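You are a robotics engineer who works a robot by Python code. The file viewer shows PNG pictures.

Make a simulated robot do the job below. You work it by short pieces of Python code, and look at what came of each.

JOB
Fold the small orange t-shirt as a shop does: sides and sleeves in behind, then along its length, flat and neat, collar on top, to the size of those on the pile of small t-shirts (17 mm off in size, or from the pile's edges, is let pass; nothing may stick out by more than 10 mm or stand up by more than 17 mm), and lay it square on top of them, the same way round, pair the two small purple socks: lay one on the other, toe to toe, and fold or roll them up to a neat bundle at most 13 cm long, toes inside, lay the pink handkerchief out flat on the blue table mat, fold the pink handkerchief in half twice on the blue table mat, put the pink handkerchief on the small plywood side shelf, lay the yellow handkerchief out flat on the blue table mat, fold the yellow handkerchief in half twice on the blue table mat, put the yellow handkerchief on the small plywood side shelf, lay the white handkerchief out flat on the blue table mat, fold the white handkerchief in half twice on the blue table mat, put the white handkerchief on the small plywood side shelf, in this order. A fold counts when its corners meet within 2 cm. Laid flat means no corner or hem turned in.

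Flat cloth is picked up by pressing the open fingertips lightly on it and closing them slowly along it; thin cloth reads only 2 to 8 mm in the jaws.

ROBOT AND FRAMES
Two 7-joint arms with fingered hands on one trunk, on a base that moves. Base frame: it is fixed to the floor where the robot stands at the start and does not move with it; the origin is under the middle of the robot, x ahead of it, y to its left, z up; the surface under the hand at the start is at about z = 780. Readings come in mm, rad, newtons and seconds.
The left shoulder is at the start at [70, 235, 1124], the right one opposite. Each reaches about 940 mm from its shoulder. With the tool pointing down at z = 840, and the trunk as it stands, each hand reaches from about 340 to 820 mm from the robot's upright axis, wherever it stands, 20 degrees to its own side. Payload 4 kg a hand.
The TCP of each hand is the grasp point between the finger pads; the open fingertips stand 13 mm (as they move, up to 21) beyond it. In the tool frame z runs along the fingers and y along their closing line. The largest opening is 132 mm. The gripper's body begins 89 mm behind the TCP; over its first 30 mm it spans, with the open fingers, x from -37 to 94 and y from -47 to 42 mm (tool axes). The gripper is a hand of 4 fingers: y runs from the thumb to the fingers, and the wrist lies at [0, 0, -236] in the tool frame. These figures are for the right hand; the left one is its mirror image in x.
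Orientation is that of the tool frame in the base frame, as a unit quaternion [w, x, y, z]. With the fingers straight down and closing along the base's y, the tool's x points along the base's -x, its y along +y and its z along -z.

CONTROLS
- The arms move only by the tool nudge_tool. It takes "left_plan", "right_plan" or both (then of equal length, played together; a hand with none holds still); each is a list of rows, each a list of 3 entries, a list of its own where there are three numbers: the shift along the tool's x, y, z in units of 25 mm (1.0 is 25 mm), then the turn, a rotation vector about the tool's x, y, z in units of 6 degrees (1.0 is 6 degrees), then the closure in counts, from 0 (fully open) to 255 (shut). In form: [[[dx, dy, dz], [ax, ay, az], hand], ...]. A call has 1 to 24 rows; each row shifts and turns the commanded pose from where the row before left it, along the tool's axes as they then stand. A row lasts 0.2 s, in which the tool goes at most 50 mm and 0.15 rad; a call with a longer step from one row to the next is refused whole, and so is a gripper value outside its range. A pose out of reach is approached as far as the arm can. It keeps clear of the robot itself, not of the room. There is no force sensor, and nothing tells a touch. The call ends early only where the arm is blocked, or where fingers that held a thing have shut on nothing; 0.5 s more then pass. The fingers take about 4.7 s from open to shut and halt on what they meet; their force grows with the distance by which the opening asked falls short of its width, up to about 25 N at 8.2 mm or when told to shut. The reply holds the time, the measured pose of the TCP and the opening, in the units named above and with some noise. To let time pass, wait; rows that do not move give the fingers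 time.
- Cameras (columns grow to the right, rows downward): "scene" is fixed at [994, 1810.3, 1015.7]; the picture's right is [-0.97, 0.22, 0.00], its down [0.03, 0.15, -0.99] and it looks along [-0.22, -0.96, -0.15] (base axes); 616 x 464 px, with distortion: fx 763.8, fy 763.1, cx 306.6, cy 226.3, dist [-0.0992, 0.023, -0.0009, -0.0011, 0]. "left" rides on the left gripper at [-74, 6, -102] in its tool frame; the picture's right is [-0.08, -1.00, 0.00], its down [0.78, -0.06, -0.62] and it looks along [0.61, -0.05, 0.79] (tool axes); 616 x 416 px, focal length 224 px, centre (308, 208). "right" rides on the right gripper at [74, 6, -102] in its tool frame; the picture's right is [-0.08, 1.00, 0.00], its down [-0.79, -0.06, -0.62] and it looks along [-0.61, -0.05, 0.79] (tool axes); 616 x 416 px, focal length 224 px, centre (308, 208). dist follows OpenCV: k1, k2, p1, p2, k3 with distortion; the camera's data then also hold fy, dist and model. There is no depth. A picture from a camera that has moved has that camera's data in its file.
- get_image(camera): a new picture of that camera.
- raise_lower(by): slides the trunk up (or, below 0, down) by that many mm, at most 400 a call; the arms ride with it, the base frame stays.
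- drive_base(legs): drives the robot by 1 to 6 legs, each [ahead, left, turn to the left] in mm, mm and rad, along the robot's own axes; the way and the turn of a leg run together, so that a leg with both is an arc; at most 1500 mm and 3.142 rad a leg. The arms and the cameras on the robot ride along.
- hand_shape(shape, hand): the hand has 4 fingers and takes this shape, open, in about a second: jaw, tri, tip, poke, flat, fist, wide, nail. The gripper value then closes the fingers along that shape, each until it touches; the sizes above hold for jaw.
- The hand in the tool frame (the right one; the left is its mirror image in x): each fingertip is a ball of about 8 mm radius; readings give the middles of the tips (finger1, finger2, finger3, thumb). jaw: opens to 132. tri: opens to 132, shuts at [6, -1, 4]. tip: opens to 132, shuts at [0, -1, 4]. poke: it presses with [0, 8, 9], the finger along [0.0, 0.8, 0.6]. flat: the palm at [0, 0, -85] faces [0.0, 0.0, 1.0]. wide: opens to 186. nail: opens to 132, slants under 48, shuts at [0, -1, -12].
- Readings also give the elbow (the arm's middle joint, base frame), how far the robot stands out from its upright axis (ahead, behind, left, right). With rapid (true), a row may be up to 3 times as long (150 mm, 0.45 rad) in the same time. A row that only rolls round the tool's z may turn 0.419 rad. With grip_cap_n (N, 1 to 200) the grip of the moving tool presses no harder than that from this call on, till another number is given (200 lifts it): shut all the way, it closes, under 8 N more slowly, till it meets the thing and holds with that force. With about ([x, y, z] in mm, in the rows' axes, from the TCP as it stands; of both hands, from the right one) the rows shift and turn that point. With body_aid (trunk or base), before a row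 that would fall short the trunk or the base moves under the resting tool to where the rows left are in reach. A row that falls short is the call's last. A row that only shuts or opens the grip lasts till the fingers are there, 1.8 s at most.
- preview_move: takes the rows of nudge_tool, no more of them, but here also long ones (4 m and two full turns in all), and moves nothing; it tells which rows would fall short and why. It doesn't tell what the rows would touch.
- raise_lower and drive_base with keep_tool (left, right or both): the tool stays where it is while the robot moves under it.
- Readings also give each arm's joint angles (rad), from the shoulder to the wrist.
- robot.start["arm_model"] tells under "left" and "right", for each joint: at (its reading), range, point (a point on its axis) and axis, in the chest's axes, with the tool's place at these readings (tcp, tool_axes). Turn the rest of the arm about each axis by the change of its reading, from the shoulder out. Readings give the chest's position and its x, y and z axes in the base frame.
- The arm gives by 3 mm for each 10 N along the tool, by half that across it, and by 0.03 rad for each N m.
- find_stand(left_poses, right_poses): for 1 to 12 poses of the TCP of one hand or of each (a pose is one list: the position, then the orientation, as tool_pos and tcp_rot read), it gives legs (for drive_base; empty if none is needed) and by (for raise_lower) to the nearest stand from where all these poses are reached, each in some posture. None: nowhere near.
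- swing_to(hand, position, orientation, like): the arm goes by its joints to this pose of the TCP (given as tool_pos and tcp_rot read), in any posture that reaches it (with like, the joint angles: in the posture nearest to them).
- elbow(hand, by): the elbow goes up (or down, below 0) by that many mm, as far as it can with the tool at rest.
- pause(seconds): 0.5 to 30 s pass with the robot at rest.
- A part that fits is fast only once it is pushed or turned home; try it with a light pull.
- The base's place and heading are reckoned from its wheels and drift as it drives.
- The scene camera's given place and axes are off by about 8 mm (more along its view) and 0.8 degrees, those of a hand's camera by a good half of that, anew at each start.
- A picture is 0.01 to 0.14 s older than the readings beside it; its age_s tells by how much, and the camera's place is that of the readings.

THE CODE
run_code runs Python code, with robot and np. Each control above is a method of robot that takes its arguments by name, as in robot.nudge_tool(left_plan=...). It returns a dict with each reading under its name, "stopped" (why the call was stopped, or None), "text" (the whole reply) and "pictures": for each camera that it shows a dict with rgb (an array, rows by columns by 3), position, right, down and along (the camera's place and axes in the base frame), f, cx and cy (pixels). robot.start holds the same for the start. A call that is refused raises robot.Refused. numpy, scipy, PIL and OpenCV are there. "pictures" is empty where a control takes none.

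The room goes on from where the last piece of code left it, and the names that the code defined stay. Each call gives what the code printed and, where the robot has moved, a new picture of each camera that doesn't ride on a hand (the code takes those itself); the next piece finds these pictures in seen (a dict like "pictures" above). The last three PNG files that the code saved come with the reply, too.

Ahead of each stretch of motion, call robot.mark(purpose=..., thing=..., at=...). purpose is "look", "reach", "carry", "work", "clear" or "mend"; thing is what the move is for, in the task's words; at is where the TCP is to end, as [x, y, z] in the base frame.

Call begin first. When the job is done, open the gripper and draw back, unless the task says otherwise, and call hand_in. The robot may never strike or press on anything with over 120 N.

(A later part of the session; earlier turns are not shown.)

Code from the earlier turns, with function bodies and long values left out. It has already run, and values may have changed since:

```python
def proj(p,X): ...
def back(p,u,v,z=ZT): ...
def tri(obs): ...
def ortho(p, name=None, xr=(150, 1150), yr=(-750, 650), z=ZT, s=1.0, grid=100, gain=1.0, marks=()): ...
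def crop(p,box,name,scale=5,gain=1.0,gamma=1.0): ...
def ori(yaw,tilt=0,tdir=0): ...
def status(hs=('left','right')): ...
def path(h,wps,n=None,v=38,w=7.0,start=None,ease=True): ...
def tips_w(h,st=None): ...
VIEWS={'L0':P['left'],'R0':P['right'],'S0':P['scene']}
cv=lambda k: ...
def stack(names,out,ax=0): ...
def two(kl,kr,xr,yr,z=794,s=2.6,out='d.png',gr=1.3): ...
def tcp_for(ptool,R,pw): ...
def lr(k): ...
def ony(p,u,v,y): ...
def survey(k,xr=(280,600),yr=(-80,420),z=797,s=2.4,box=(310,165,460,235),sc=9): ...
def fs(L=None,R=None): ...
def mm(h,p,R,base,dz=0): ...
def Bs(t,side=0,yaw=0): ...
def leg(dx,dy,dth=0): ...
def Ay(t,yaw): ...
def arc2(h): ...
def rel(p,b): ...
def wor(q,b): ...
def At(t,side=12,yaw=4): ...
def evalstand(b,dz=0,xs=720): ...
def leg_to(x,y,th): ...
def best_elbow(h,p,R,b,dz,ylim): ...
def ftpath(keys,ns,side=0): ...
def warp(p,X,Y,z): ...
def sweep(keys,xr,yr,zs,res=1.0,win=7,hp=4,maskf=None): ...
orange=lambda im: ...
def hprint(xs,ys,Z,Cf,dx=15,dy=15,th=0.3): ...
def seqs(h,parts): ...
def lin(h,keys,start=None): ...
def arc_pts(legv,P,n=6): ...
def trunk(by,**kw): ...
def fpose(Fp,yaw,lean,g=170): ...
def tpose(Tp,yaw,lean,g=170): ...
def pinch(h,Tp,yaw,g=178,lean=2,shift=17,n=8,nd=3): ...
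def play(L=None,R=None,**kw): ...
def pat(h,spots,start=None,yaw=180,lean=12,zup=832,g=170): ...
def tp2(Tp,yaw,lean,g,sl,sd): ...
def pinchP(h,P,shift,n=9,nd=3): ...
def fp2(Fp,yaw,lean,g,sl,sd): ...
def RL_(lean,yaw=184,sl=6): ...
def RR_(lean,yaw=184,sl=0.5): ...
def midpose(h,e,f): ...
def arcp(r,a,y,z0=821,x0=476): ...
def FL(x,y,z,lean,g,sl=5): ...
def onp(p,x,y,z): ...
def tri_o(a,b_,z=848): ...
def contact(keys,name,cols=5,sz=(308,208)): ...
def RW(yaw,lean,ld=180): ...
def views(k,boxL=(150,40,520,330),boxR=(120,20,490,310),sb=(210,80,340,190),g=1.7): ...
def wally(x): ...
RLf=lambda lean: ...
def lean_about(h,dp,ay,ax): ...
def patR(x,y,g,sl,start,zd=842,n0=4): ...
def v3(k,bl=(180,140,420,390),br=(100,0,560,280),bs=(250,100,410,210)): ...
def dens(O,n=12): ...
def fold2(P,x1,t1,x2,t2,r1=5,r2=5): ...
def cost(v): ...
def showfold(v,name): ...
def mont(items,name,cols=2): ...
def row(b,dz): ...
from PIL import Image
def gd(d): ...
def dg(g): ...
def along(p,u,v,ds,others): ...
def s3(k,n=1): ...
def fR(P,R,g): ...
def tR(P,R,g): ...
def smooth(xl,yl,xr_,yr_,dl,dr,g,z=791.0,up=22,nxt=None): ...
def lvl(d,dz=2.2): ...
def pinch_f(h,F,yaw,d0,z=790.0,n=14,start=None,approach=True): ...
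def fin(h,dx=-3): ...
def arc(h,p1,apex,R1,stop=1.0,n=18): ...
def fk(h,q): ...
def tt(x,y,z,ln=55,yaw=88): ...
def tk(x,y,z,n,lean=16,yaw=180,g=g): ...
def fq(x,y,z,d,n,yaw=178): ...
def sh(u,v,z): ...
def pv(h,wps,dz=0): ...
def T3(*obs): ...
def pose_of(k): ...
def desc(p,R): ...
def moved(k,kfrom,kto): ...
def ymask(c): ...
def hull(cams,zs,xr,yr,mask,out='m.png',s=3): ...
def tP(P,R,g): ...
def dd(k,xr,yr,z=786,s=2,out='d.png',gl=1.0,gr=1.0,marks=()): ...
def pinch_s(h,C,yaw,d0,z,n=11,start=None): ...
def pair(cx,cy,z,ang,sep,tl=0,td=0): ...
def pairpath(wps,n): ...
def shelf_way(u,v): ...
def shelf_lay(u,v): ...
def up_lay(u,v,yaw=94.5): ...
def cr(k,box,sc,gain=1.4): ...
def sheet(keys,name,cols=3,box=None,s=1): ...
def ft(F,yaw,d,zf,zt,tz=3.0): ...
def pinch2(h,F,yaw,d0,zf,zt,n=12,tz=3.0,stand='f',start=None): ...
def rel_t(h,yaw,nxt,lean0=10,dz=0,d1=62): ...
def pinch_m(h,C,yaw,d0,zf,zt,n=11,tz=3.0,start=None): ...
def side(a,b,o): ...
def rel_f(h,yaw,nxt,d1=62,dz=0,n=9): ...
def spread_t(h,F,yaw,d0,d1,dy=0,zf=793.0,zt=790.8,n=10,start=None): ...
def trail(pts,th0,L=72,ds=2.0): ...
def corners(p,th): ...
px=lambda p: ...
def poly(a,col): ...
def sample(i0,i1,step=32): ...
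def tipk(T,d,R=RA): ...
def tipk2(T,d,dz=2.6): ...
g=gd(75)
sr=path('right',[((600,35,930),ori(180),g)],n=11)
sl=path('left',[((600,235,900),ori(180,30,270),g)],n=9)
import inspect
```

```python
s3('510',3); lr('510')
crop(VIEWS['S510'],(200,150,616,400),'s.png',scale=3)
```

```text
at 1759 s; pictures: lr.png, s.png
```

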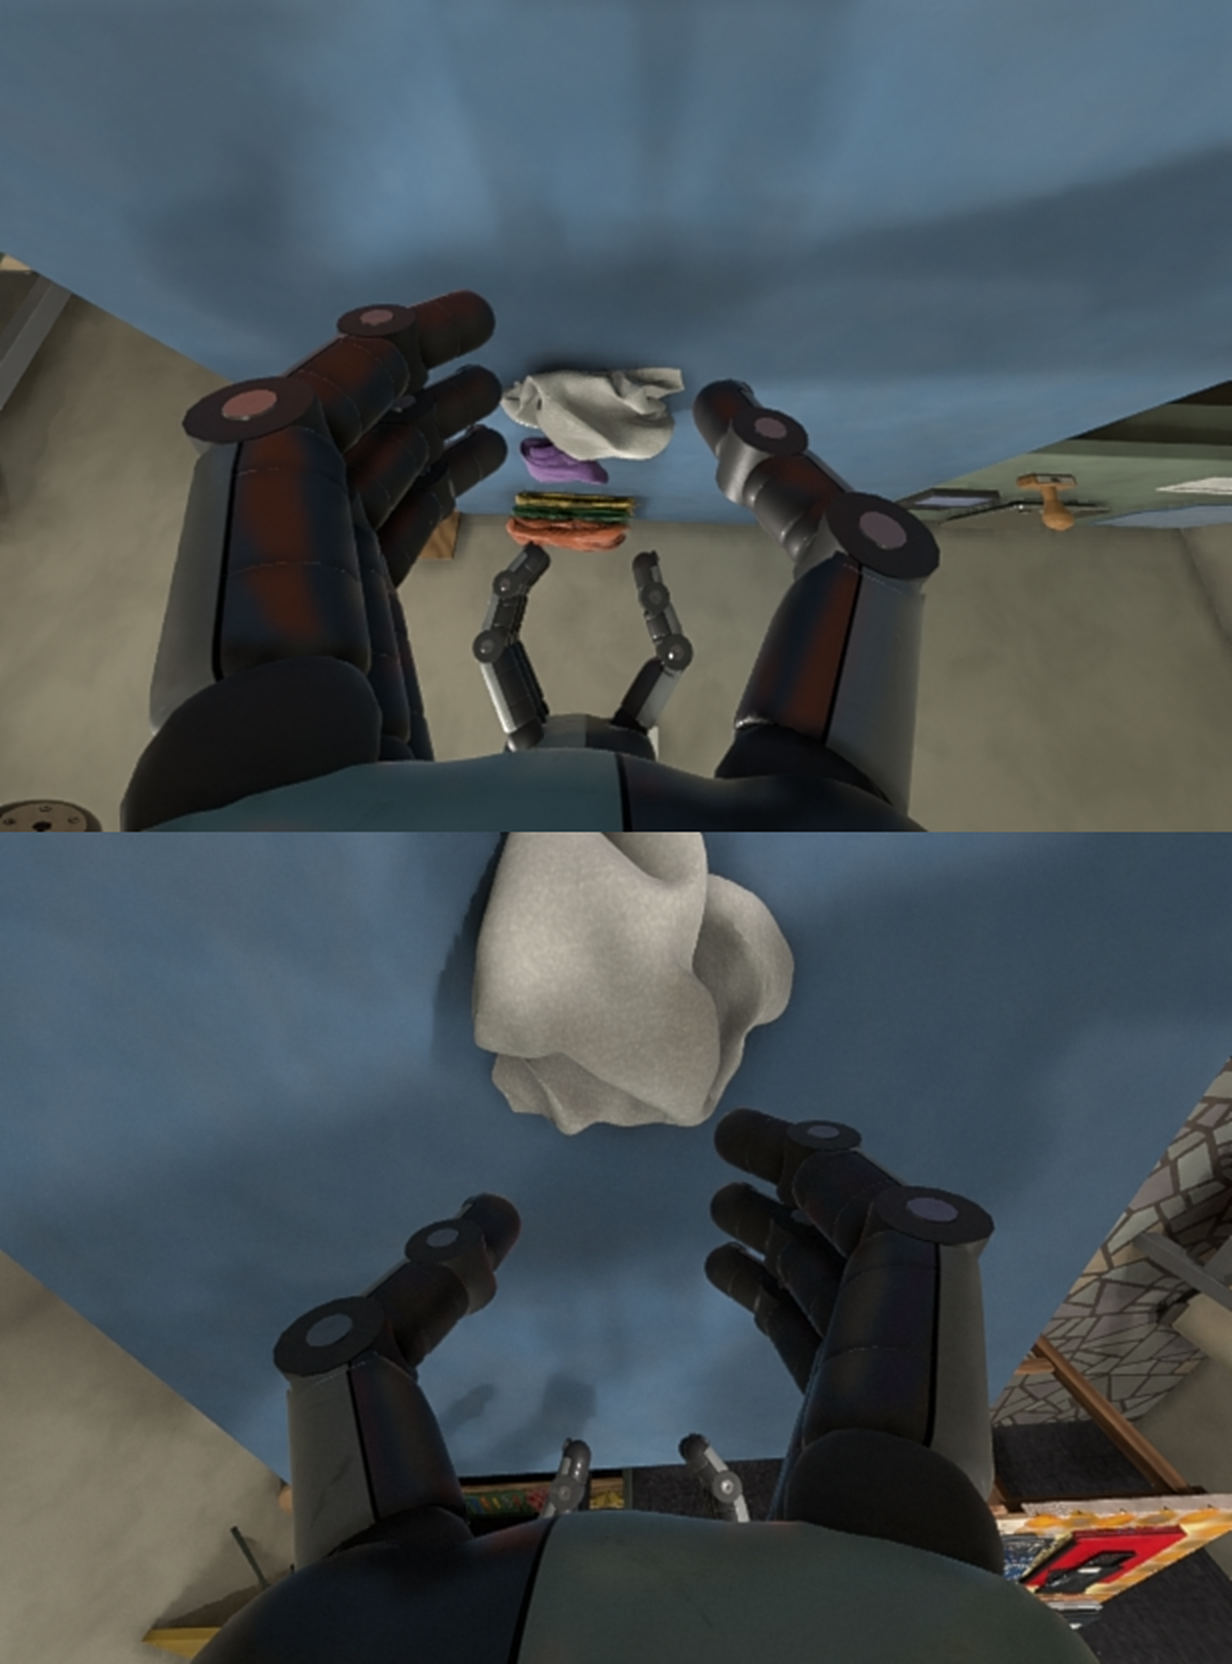

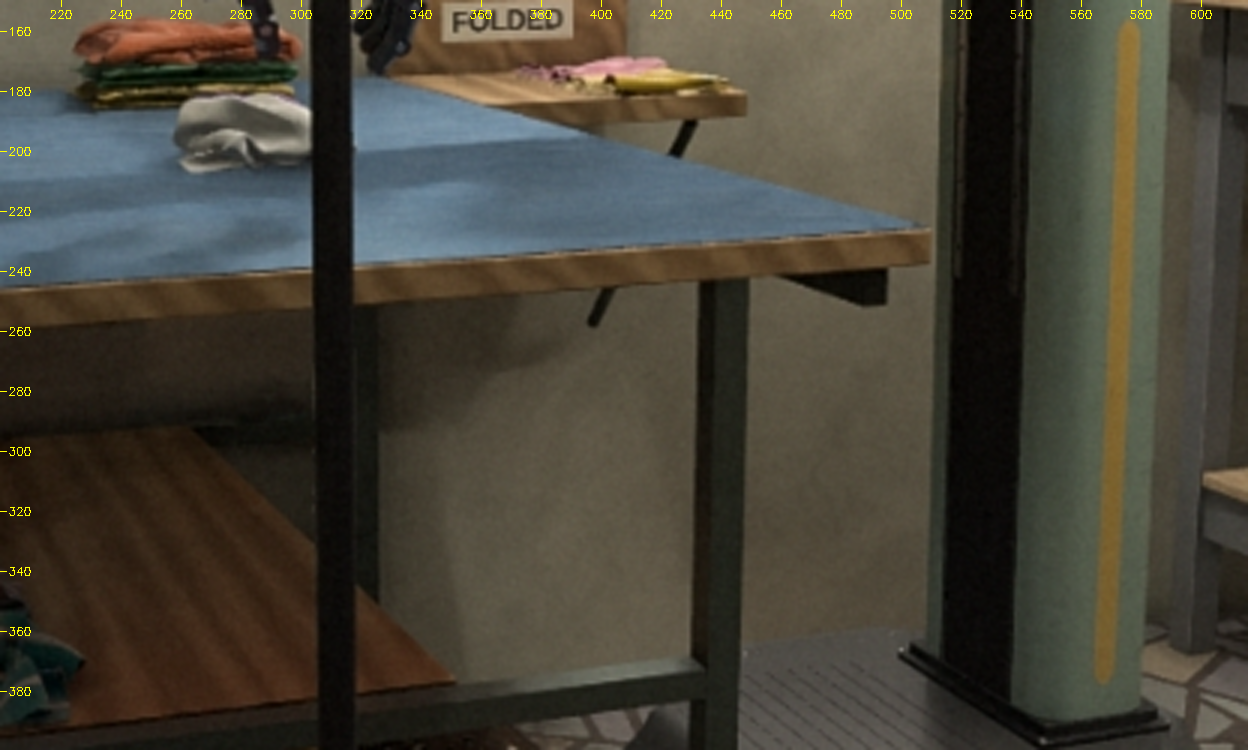

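```python
def rot180(name):
    a=np.array(Image.open(name)); Image.fromarray(a[::-1,::-1]).save(name)
crop(VIEWS['L510'],(240,170,360,250),'a.png',scale=10,gain=1.4)
crop(VIEWS['R510'],(220,0,410,165),'b.png',scale=6,gain=1.3)
crop(VIEWS['S510'],(245,170,330,215),'c.png',scale=14,gain=1.4)
```

```text
at 1759 s; pictures: a.png, b.png, c.png
```

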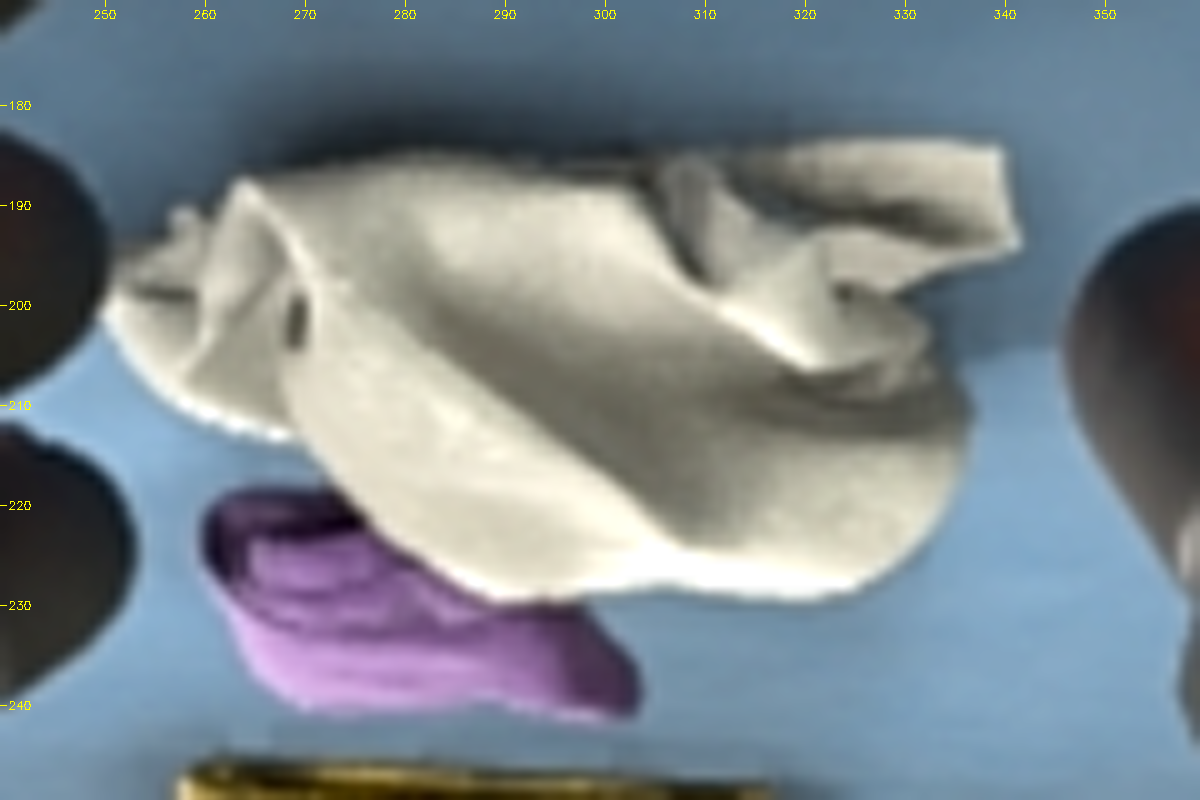

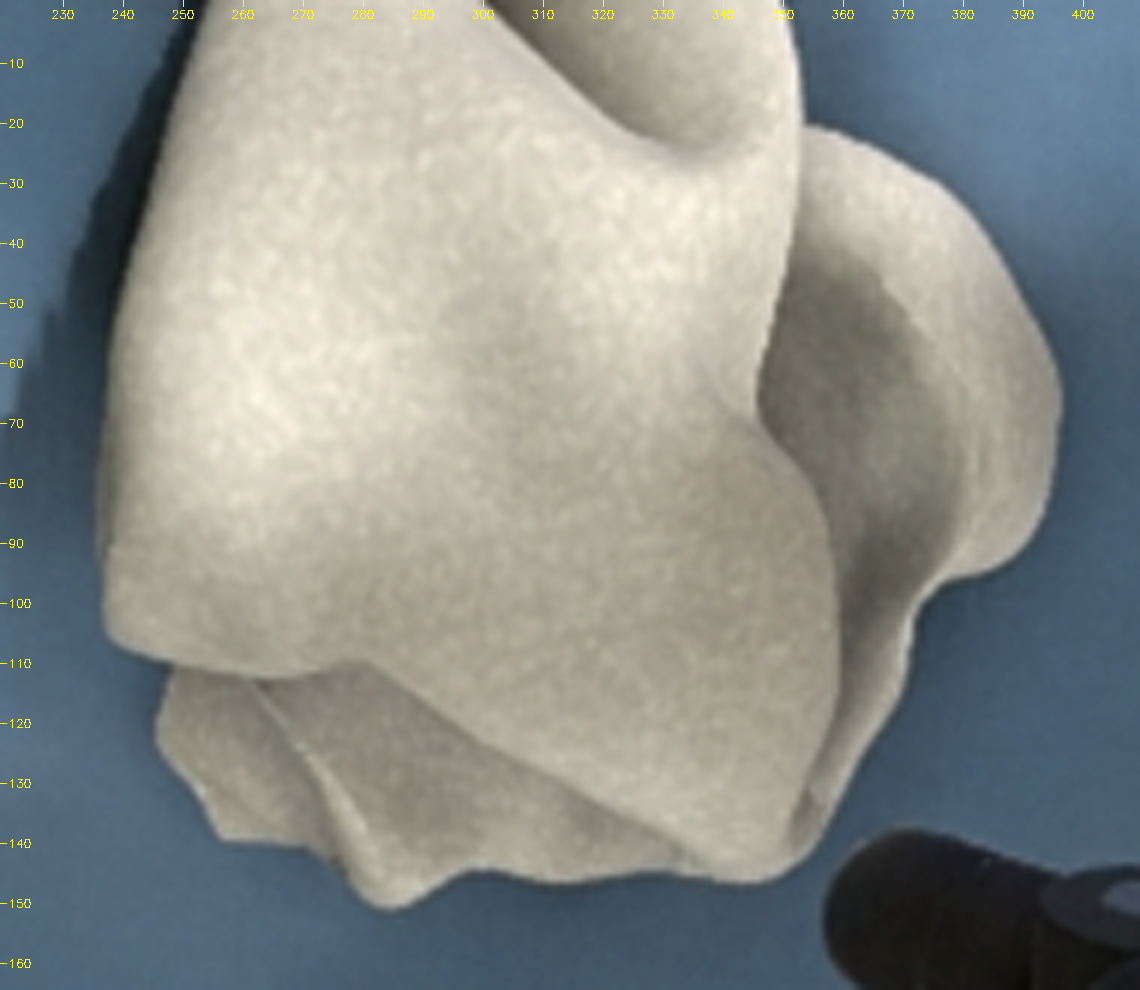

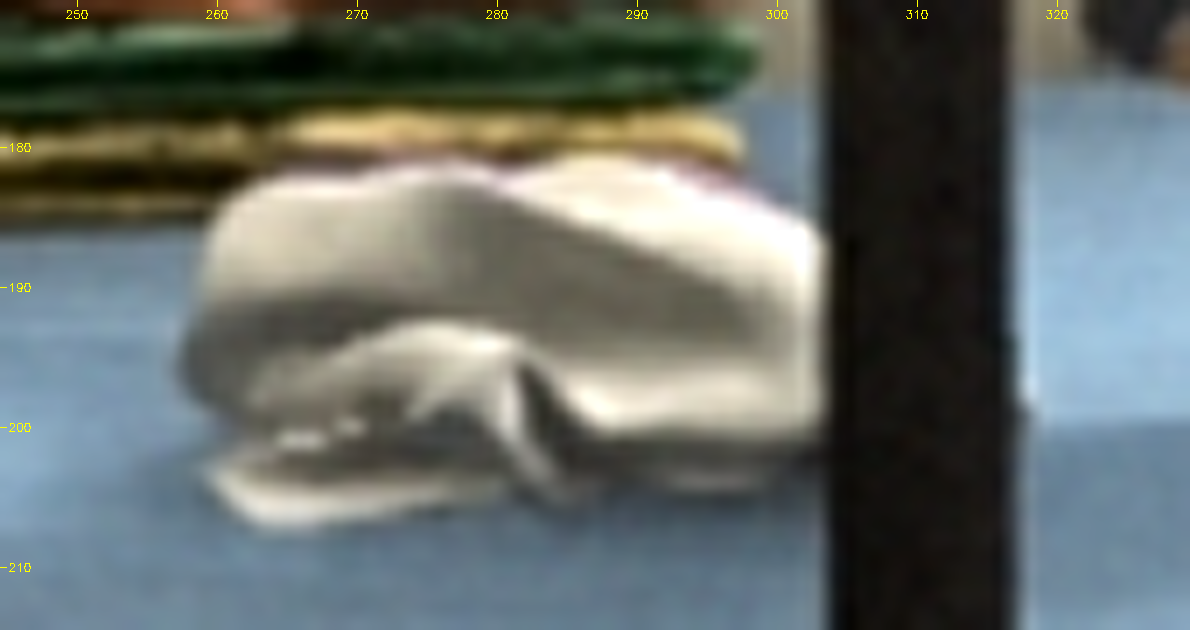

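```python
L=cv('L510');R_=cv('R510');Sx=cv('S510')
for a,b in [((339.5,184),(256.5,139)),((341.3,194),(246,121)),((308,185),(284,151)),((264,187),(346,146)),((320,206),(272,124)),((321,193),(272,140)),((336,210),(237,100)),((306,225),(280,110)),((250,200),(396,68))]:
    X,e=tri([(L,*a),(R_,*b)]); print(a,b,X.round(),e,proj(Sx,X).round(1))
print(back(L,339.5,184,786),back(R_,256.5,139,786))
crop(VIEWS['R508'],(150,0,470,260),'a.png',scale=4,gain=1.3)
print(VIEWS['R508']['position'],VIEWS['L508']['position'])
crop(VIEWS['L508'],(200,120,420,300),'b.png',scale=5,gain=1.3)
dd('510',(450,750),(-200,150),z=790,s=2,gl=1.3,gr=1.3)
```

```text
(339.5, 184) (256.5, 139) [661.  53. 785.] [array([-0.1, -0. ]), array([-0.1,  0. ])] [266.1 206. ]
(341.3, 194) (246, 121) [668.  30. 790.] [array([-0.5, -0.2]), array([-0.8,  0.2])] [261.6 202.6]
(308, 185) (284, 151) [621.  64. 797.] [array([5.6, 1.1]), array([ 7.3, -0.6])] [283.7 200.7]
(264, 187) (346, 146) [554.  61. 801.] [array([ 3.6, -0.2]), array([4.7, 0.4])] [310.7 197.6]
(320, 206) (272, 124) [635.  28. 813.] [array([0.2, 0.1]), array([ 0.4, -0.1])] [274.7 192.6]
(321, 193) (272, 140) [637.  49. 801.] [array([2.2, 0.5]), array([ 3.1, -0.4])] [275.8 198.7]
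(336, 210) (237, 100) [665.   5. 809.] [array([0.4, 0.1]), array([ 0.7, -0.1])] [260.7 193.7]
(306, 225) (280, 110) [618.   9. 840.] [array([2.3, 0.4]), array([ 4.5, -0.4])] [279.7 180.4]
(250, 200) (396, 68) [515. -10. 793.] [array([-0.2,  0. ]), array([-0.3, -0. ])] [319.  196.9]
[660.9  55.1 786. ] [660.7  52.1 786. ]
[ 590.3  -73.7 1291.9] [553.9 387.  944.1]
at 1759 s; pictures: a.png, b.png, d.png
```

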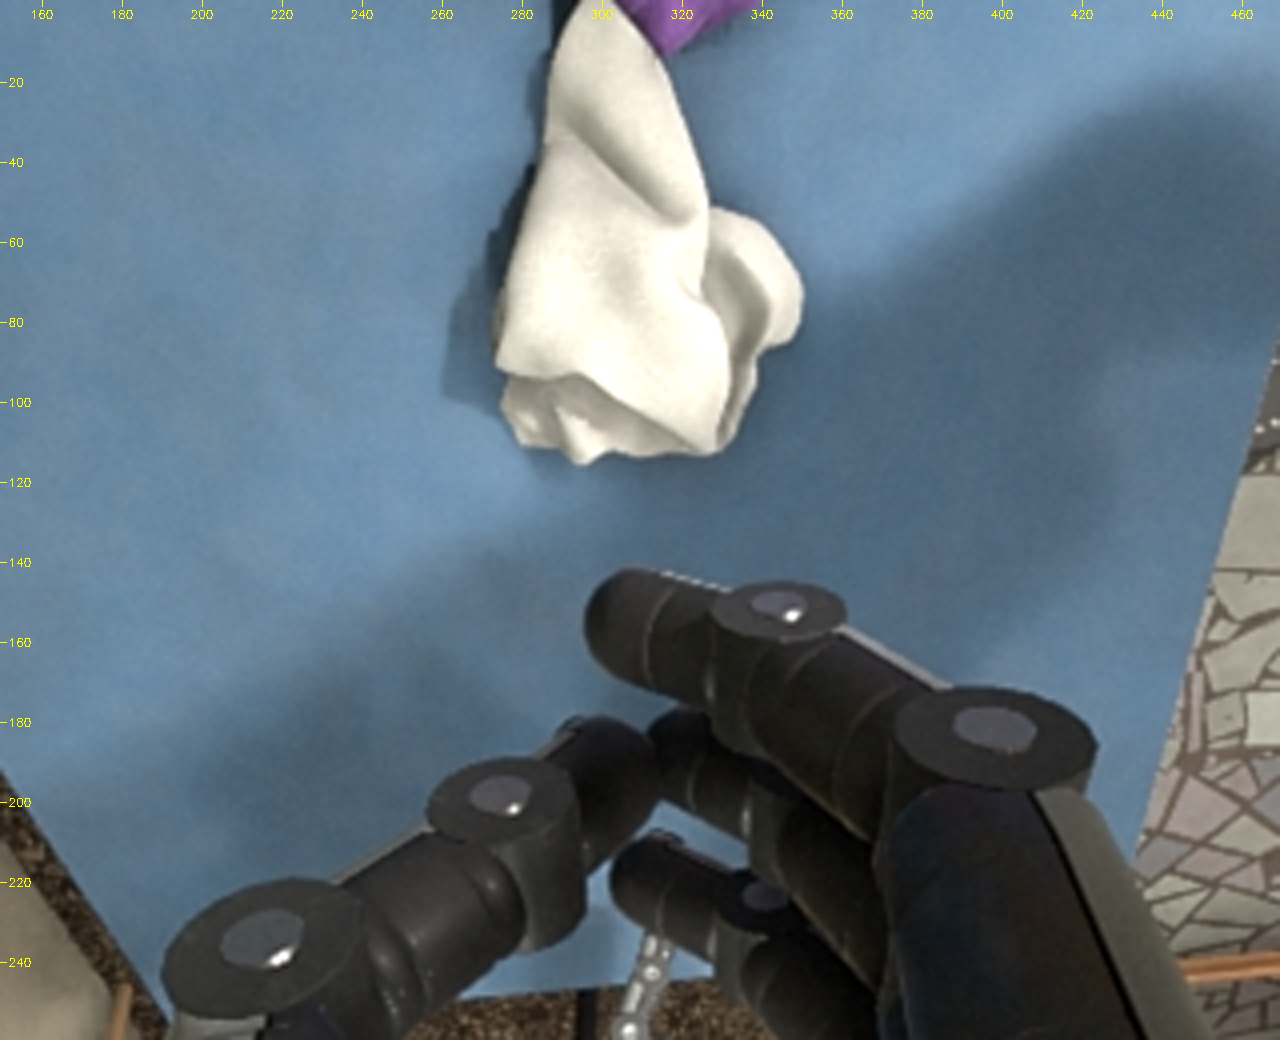

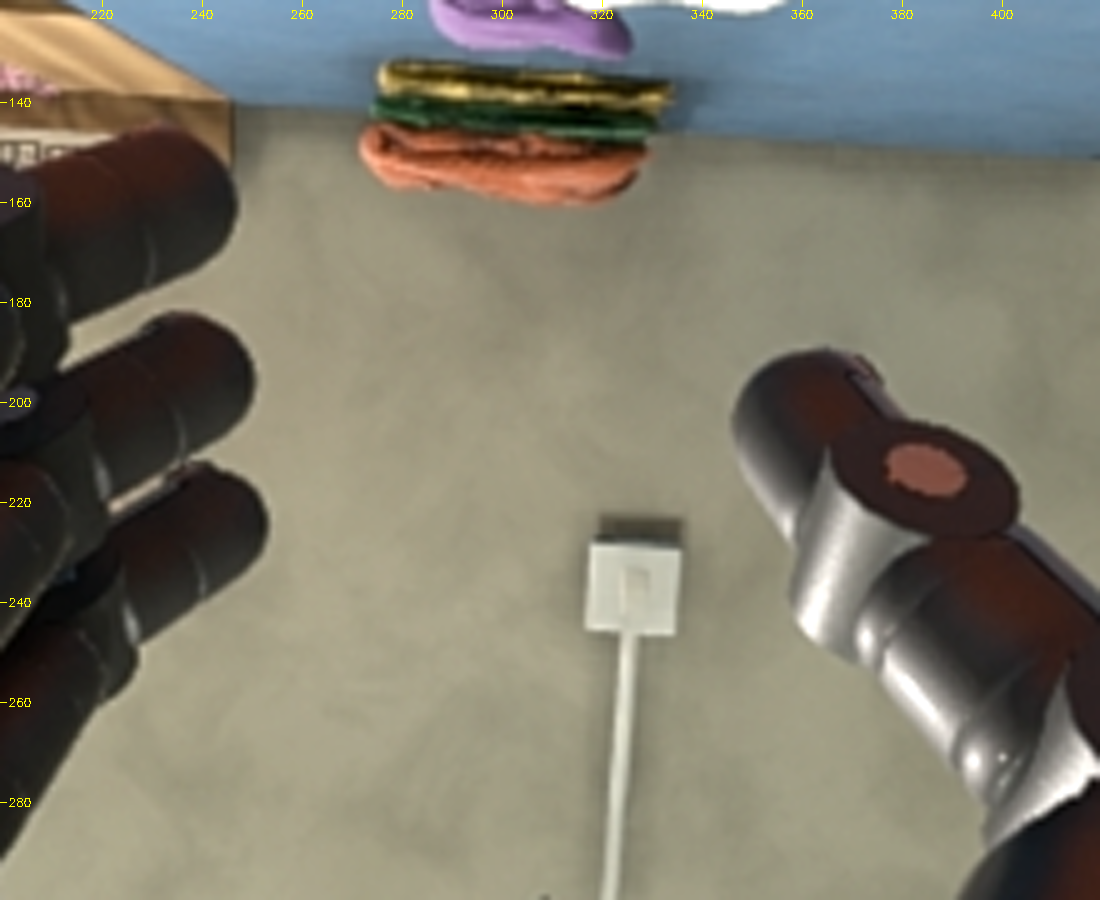

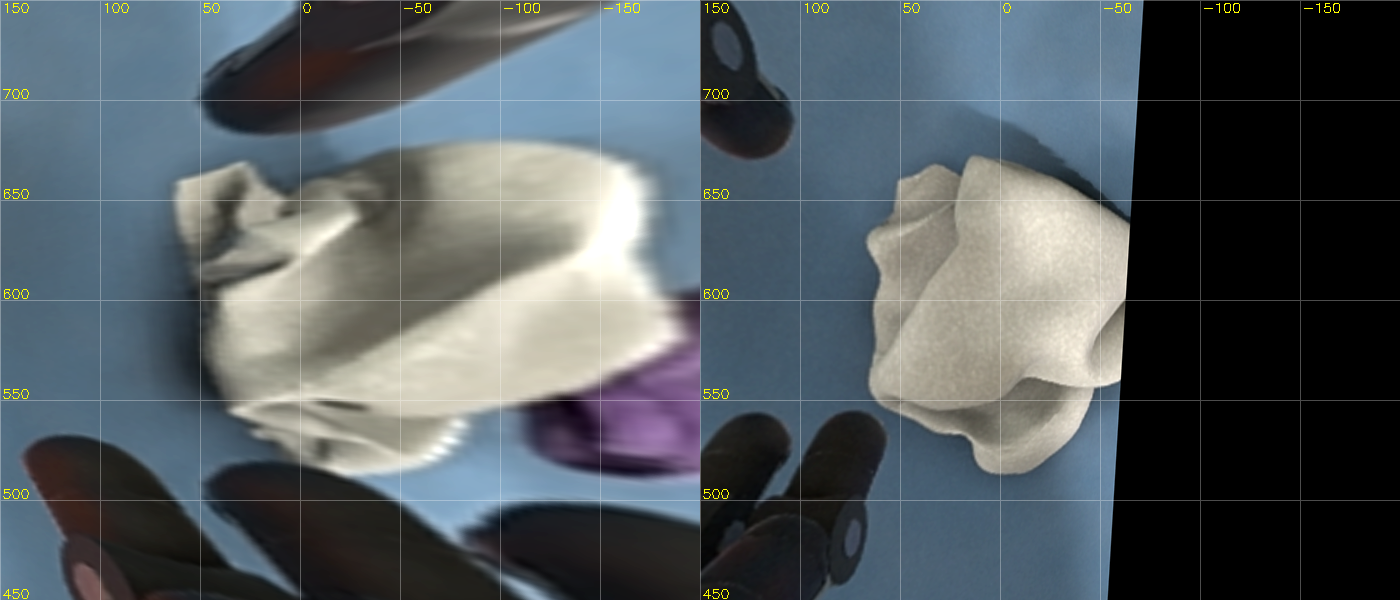

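```python
robot.mark(purpose='reach',thing='white handkerchief',at=[615,-85,905])
sr=path('right',[((615,-85,905),ori(180),gd(75))],n=7)
sl=path('left',[((622,115,880),ori(180,12,270),gd(60))],n=7)
play(L=sl,R=sr)
s3('511',3); lr('511')
```

```text
left pos [621.8 113.7 880.8] err [-0.2 -1.3  0.8] rot err deg [0.1 0.  0. ] w 42.0 g 173.86363636363637 
   q [1.737, 0.323, -1.925, 1.312, -1.131, 0.332, -0.564] elbow [387.8, 359.0, 1256.3] 
   tips [[-23.0, 29.2, 4.7], [-0.7, 29.4, 4.7], [23.2, 28.8, 4.8], [-0.4, -29.6, 3.3]]
right pos [616.5 -86.8 905. ] err [ 1.5 -1.8  0. ] rot err deg [ 0.2 -0.2  0.1] w 57.0 g 144.88636363636363 
   q [1.96, 0.3, -2.206, 1.447, -1.091, 0.414, -0.405] elbow [395.1, -273.1, 1322.1] 
   tips [[22.8, 36.4, 4.9], [-0.4, 37.1, 4.9], [-23.4, 36.2, 4.5], [0.6, -37.3, 3.9]]
t 1760.6 base [-7.8, 25.6, 0.033] chest [11.1, 27.3, 1212.0] stopped None
at 1761 s; pictures: scene, lr.png
```

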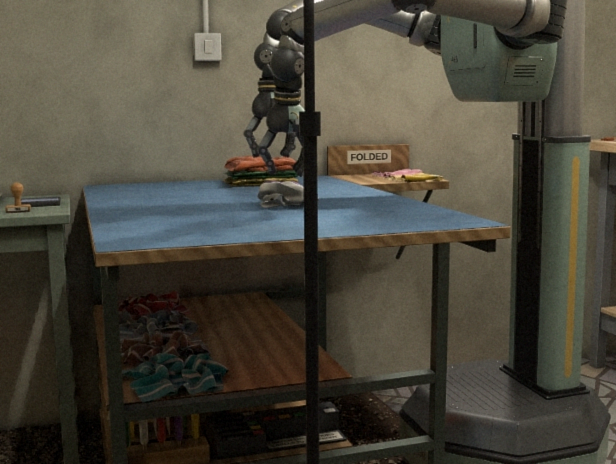

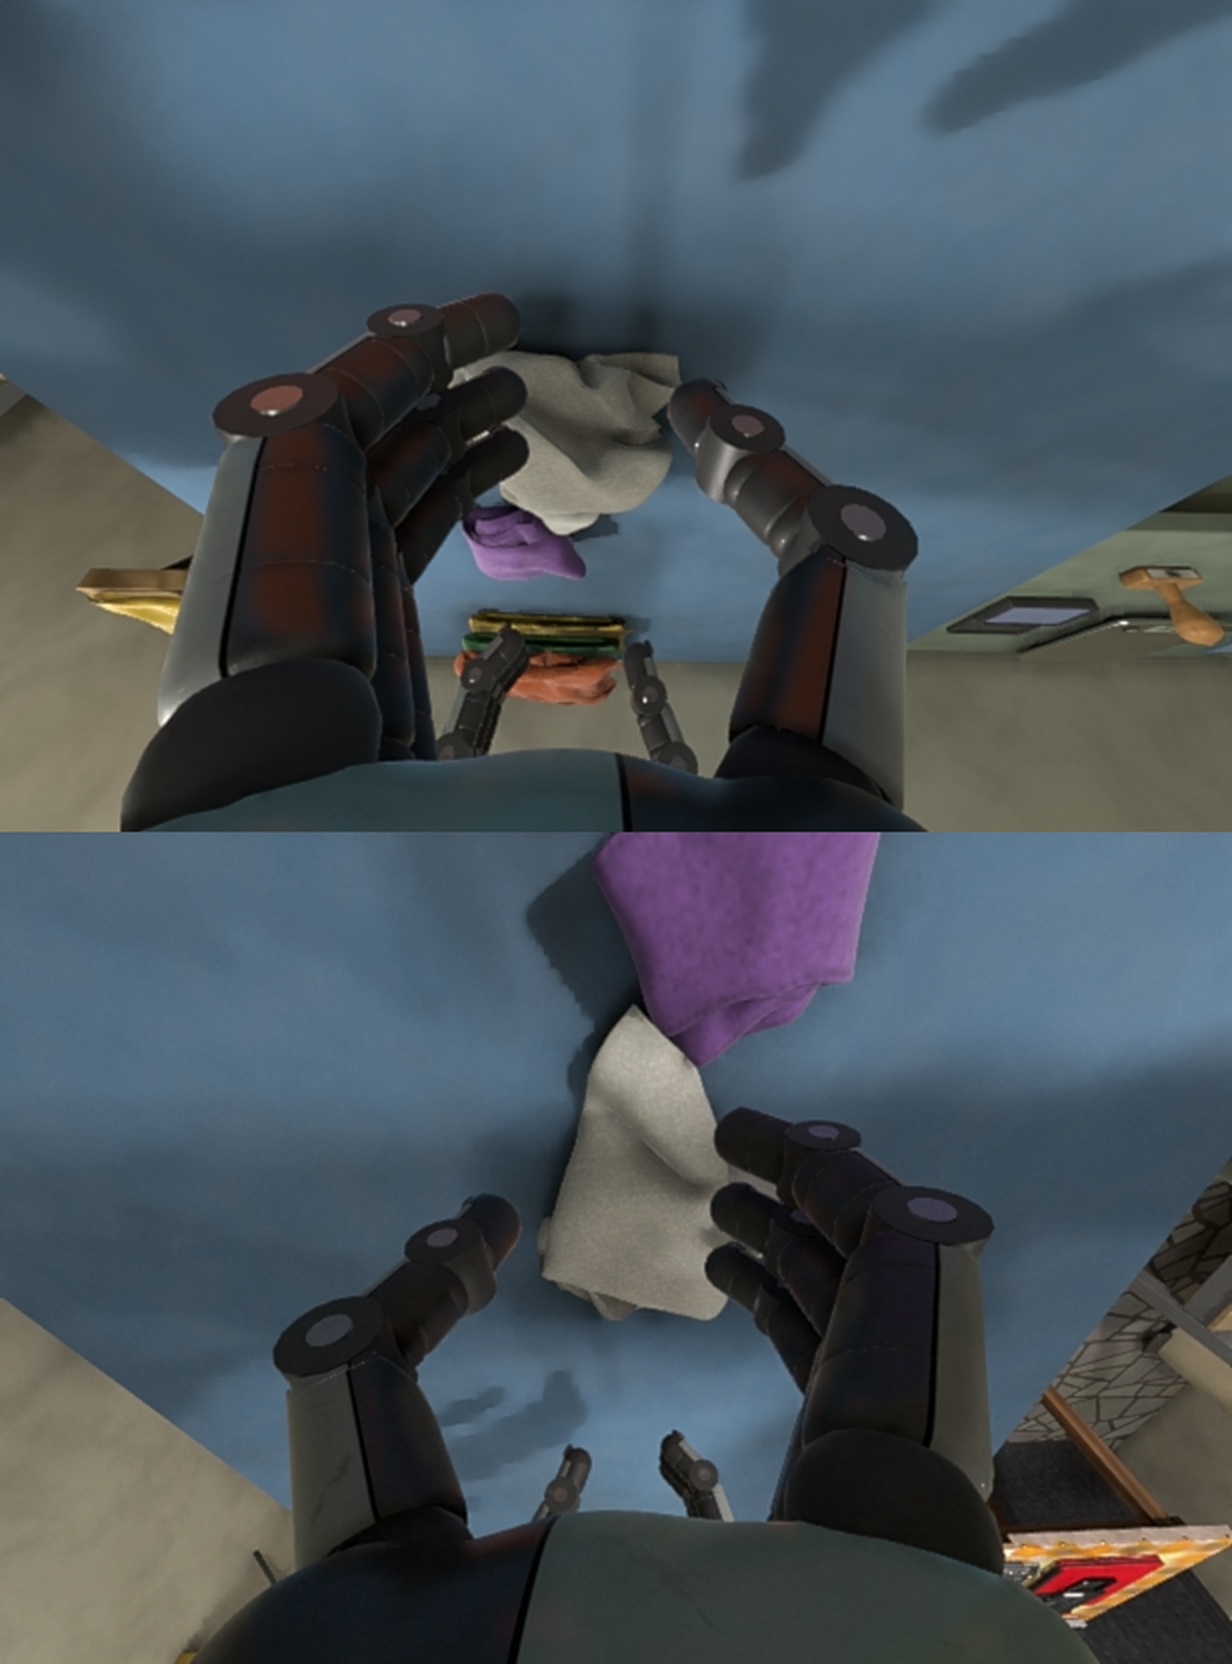

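```python
crop(VIEWS['L511'],(225,165,355,295),'a.png',scale=9,gain=1.7)
crop(VIEWS['R511'],(255,60,385,255),'b.png',scale=6,gain=1.5)
L1=cv('L511');R1=cv('R511');R8=cv('R508')
for o in [[(R1,317,87),(R8,299,0)],[(R1,317,87),(L1,283,267)],[(R1,294,136),(R8,286,34)],[(R1,350,116),(R8,314,13)],[(R1,350,116),(L1,256,252)]]:
    X,e=tri(o); print(X.round(),e)
```

```text
[ 604. -120.  773.] [array([ 1.1, -0.3]), array([-0.6,  0.2])]
[ 604. -126.  806.] [array([ 1.9, -0. ]), array([1., 0.])]
[631. -76. 778.] [array([ 0.3, -0. ]), array([-0.2,  0. ])]
[ 578. -101.  805.] [array([-0.8,  0.4]), array([ 0.4, -0.3])]
[568. -97. 796.] [array([7.8, 0.7]), array([ 4.9, -0.3])]
at 1761 s; pictures: a.png, b.png
```

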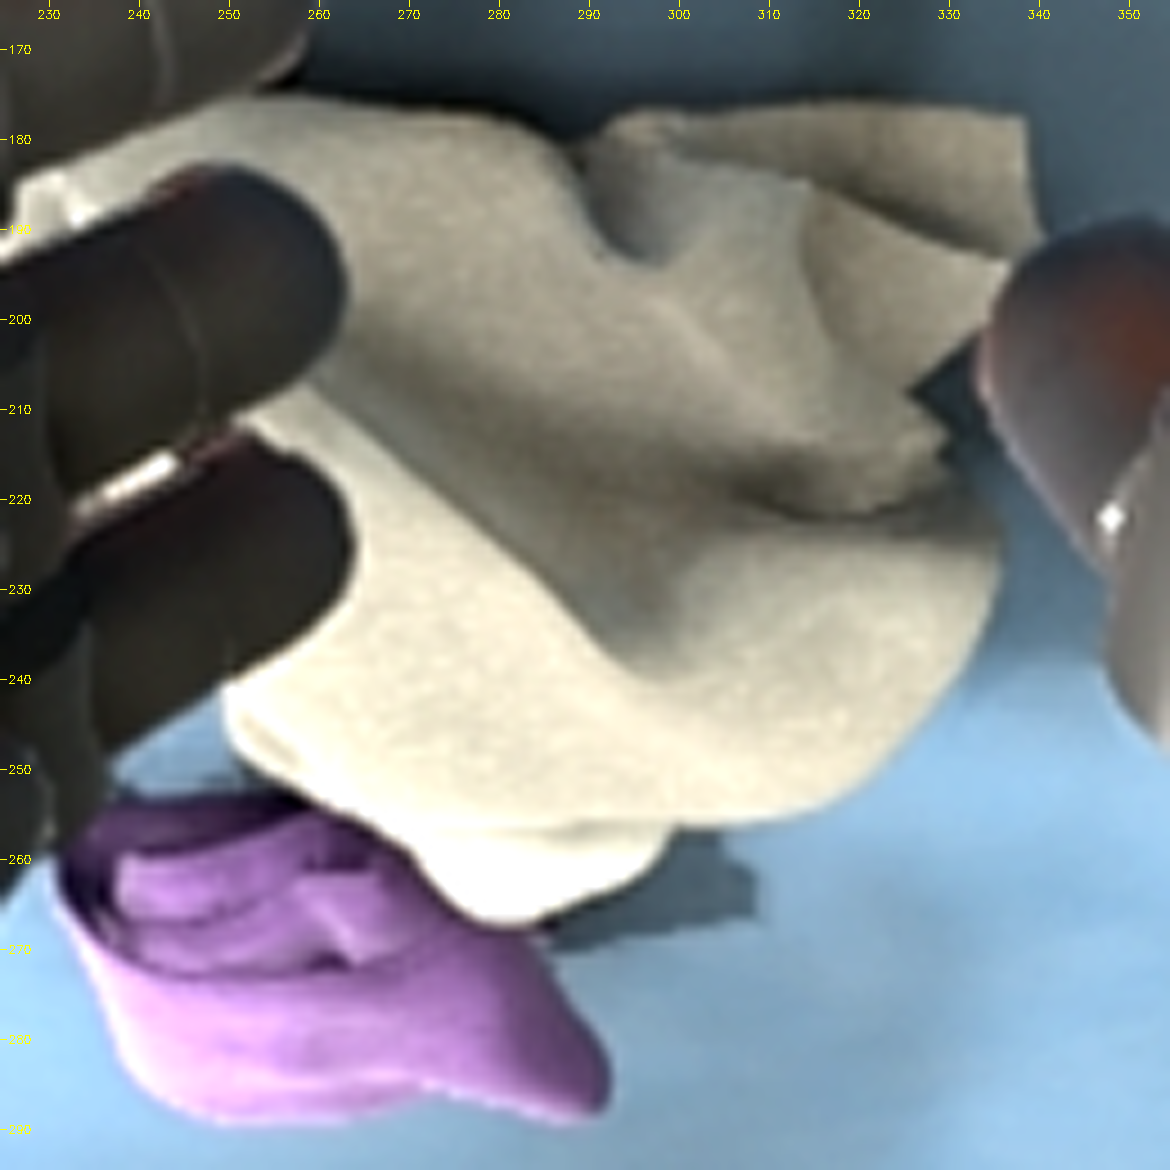

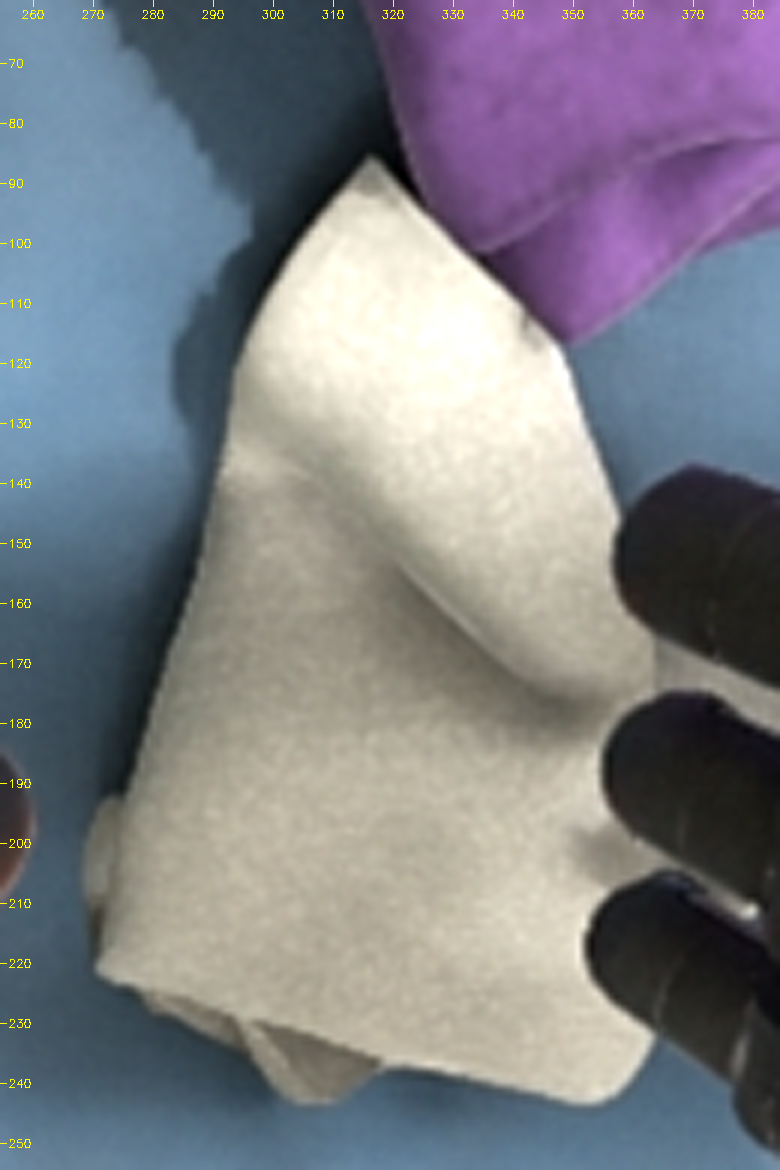

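```python
def tipsxy(F,yaw,d):
    e=np.array([np.cos(np.radians(yaw)),np.sin(np.radians(yaw))]); n=np.array([-e[1],e[0]]); F=np.array(F,float)
    return [F,F+23*n,F-23*n,F-d*e]
m=tipsxy((589,-54),108,60)
ortho(cv('R511'),'a.png',z=802,xr=(490,690),yr=(-200,80),s=3,grid=50,gain=1.4,marks=m)
ortho(cv('R508'),'b.png',z=802,xr=(490,690),yr=(-200,80),s=3,grid=50,gain=1.1,marks=m)
side('a.png','b.png','o.png')
```

```text
at 1761 s; pictures: o.png
```

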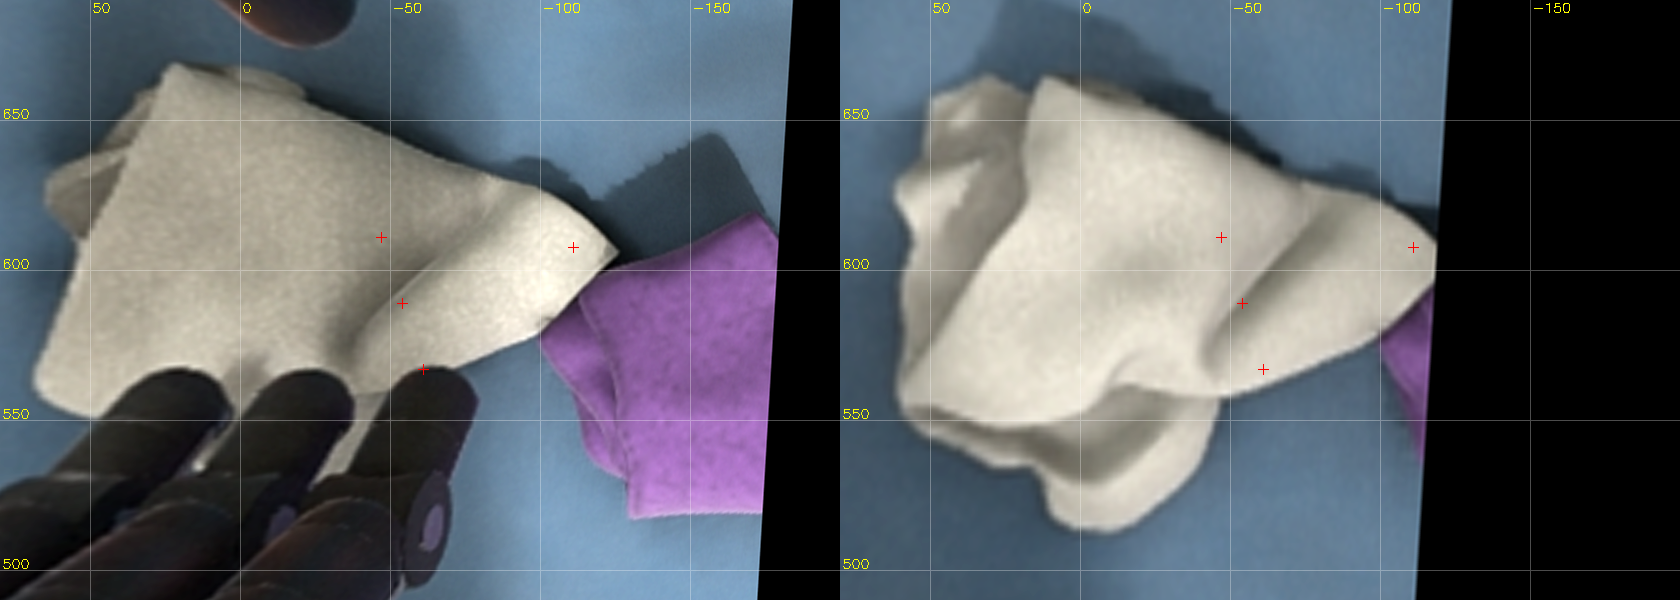

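```python
robot.mark(purpose='reach',thing='white handkerchief',at=[598,-78,796])
F=(588,-52); yaw=112
a=ft(F,yaw,61,845,843,2.8)
s=path('right',[a],n=11)
s+=lin('right',[ft(F,yaw,61,812,810,2.8)+(2,),ft(F,yaw,61,797,795,2.8)+(2,)],start=a)
play(R=s,grip_cap_n=12)
s3('512',2); lr('512')
```

```text
right pos [601.6 -81.2 799.7] err [ 2.3 -1.3 -0.2] rot err deg [ 0.1 -0.3  0. ] w 43.4 g 171.9318181818182 
   q [1.651, 0.374, -2.019, 1.372, -1.117, 0.192, 0.672] elbow [407.9, -295.1, 1222.9] 
   tips [[23.6, 29.7, 5.6], [-0.2, 29.3, 5.2], [-23.7, 30.2, 6.2], [0.3, -29.6, 3.4]]
t 1763.9 base [-7.8, 25.6, 0.033] chest [11.0, 27.5, 1211.1] stopped None
at 1764 s; pictures: scene, lr.png
```

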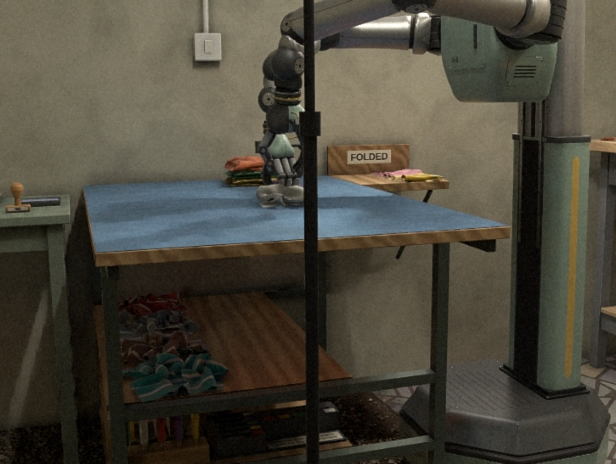

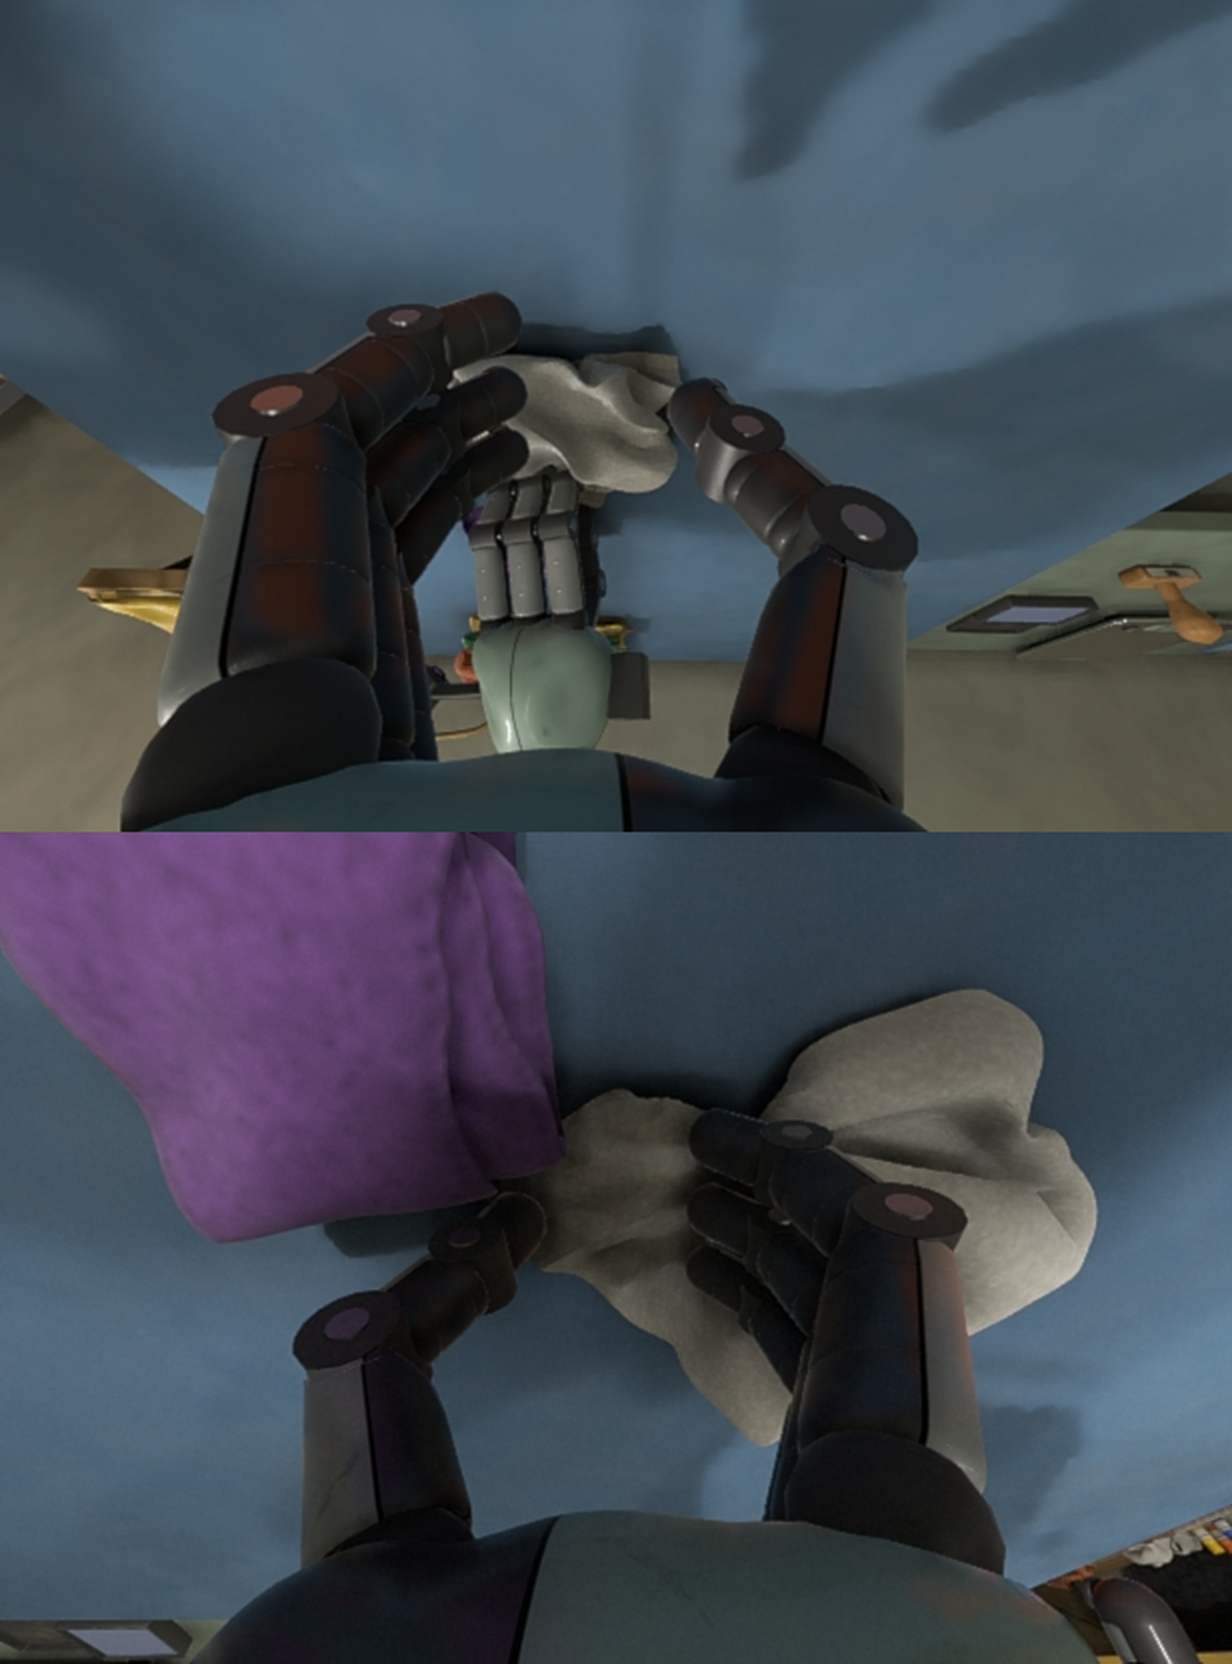

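```python
T=tips_w('right'); print(T)
R2=cv('R512'); print(proj(R2,[*T[3][:2],786]),proj(R2,T[3]))
crop(VIEWS['R512'],(210,110,400,270),'a.png',scale=6,gain=2.6)
```

```text
[[ 568.5  -62.2  796. ]
 [ 590.7  -53.7  796.5]
 [ 612.1  -44.   795.7]
 [ 612.3 -108.5  794.3]]
[259.5 188.1] [258.1 195.5]
at 1764 s; pictures: a.png
```

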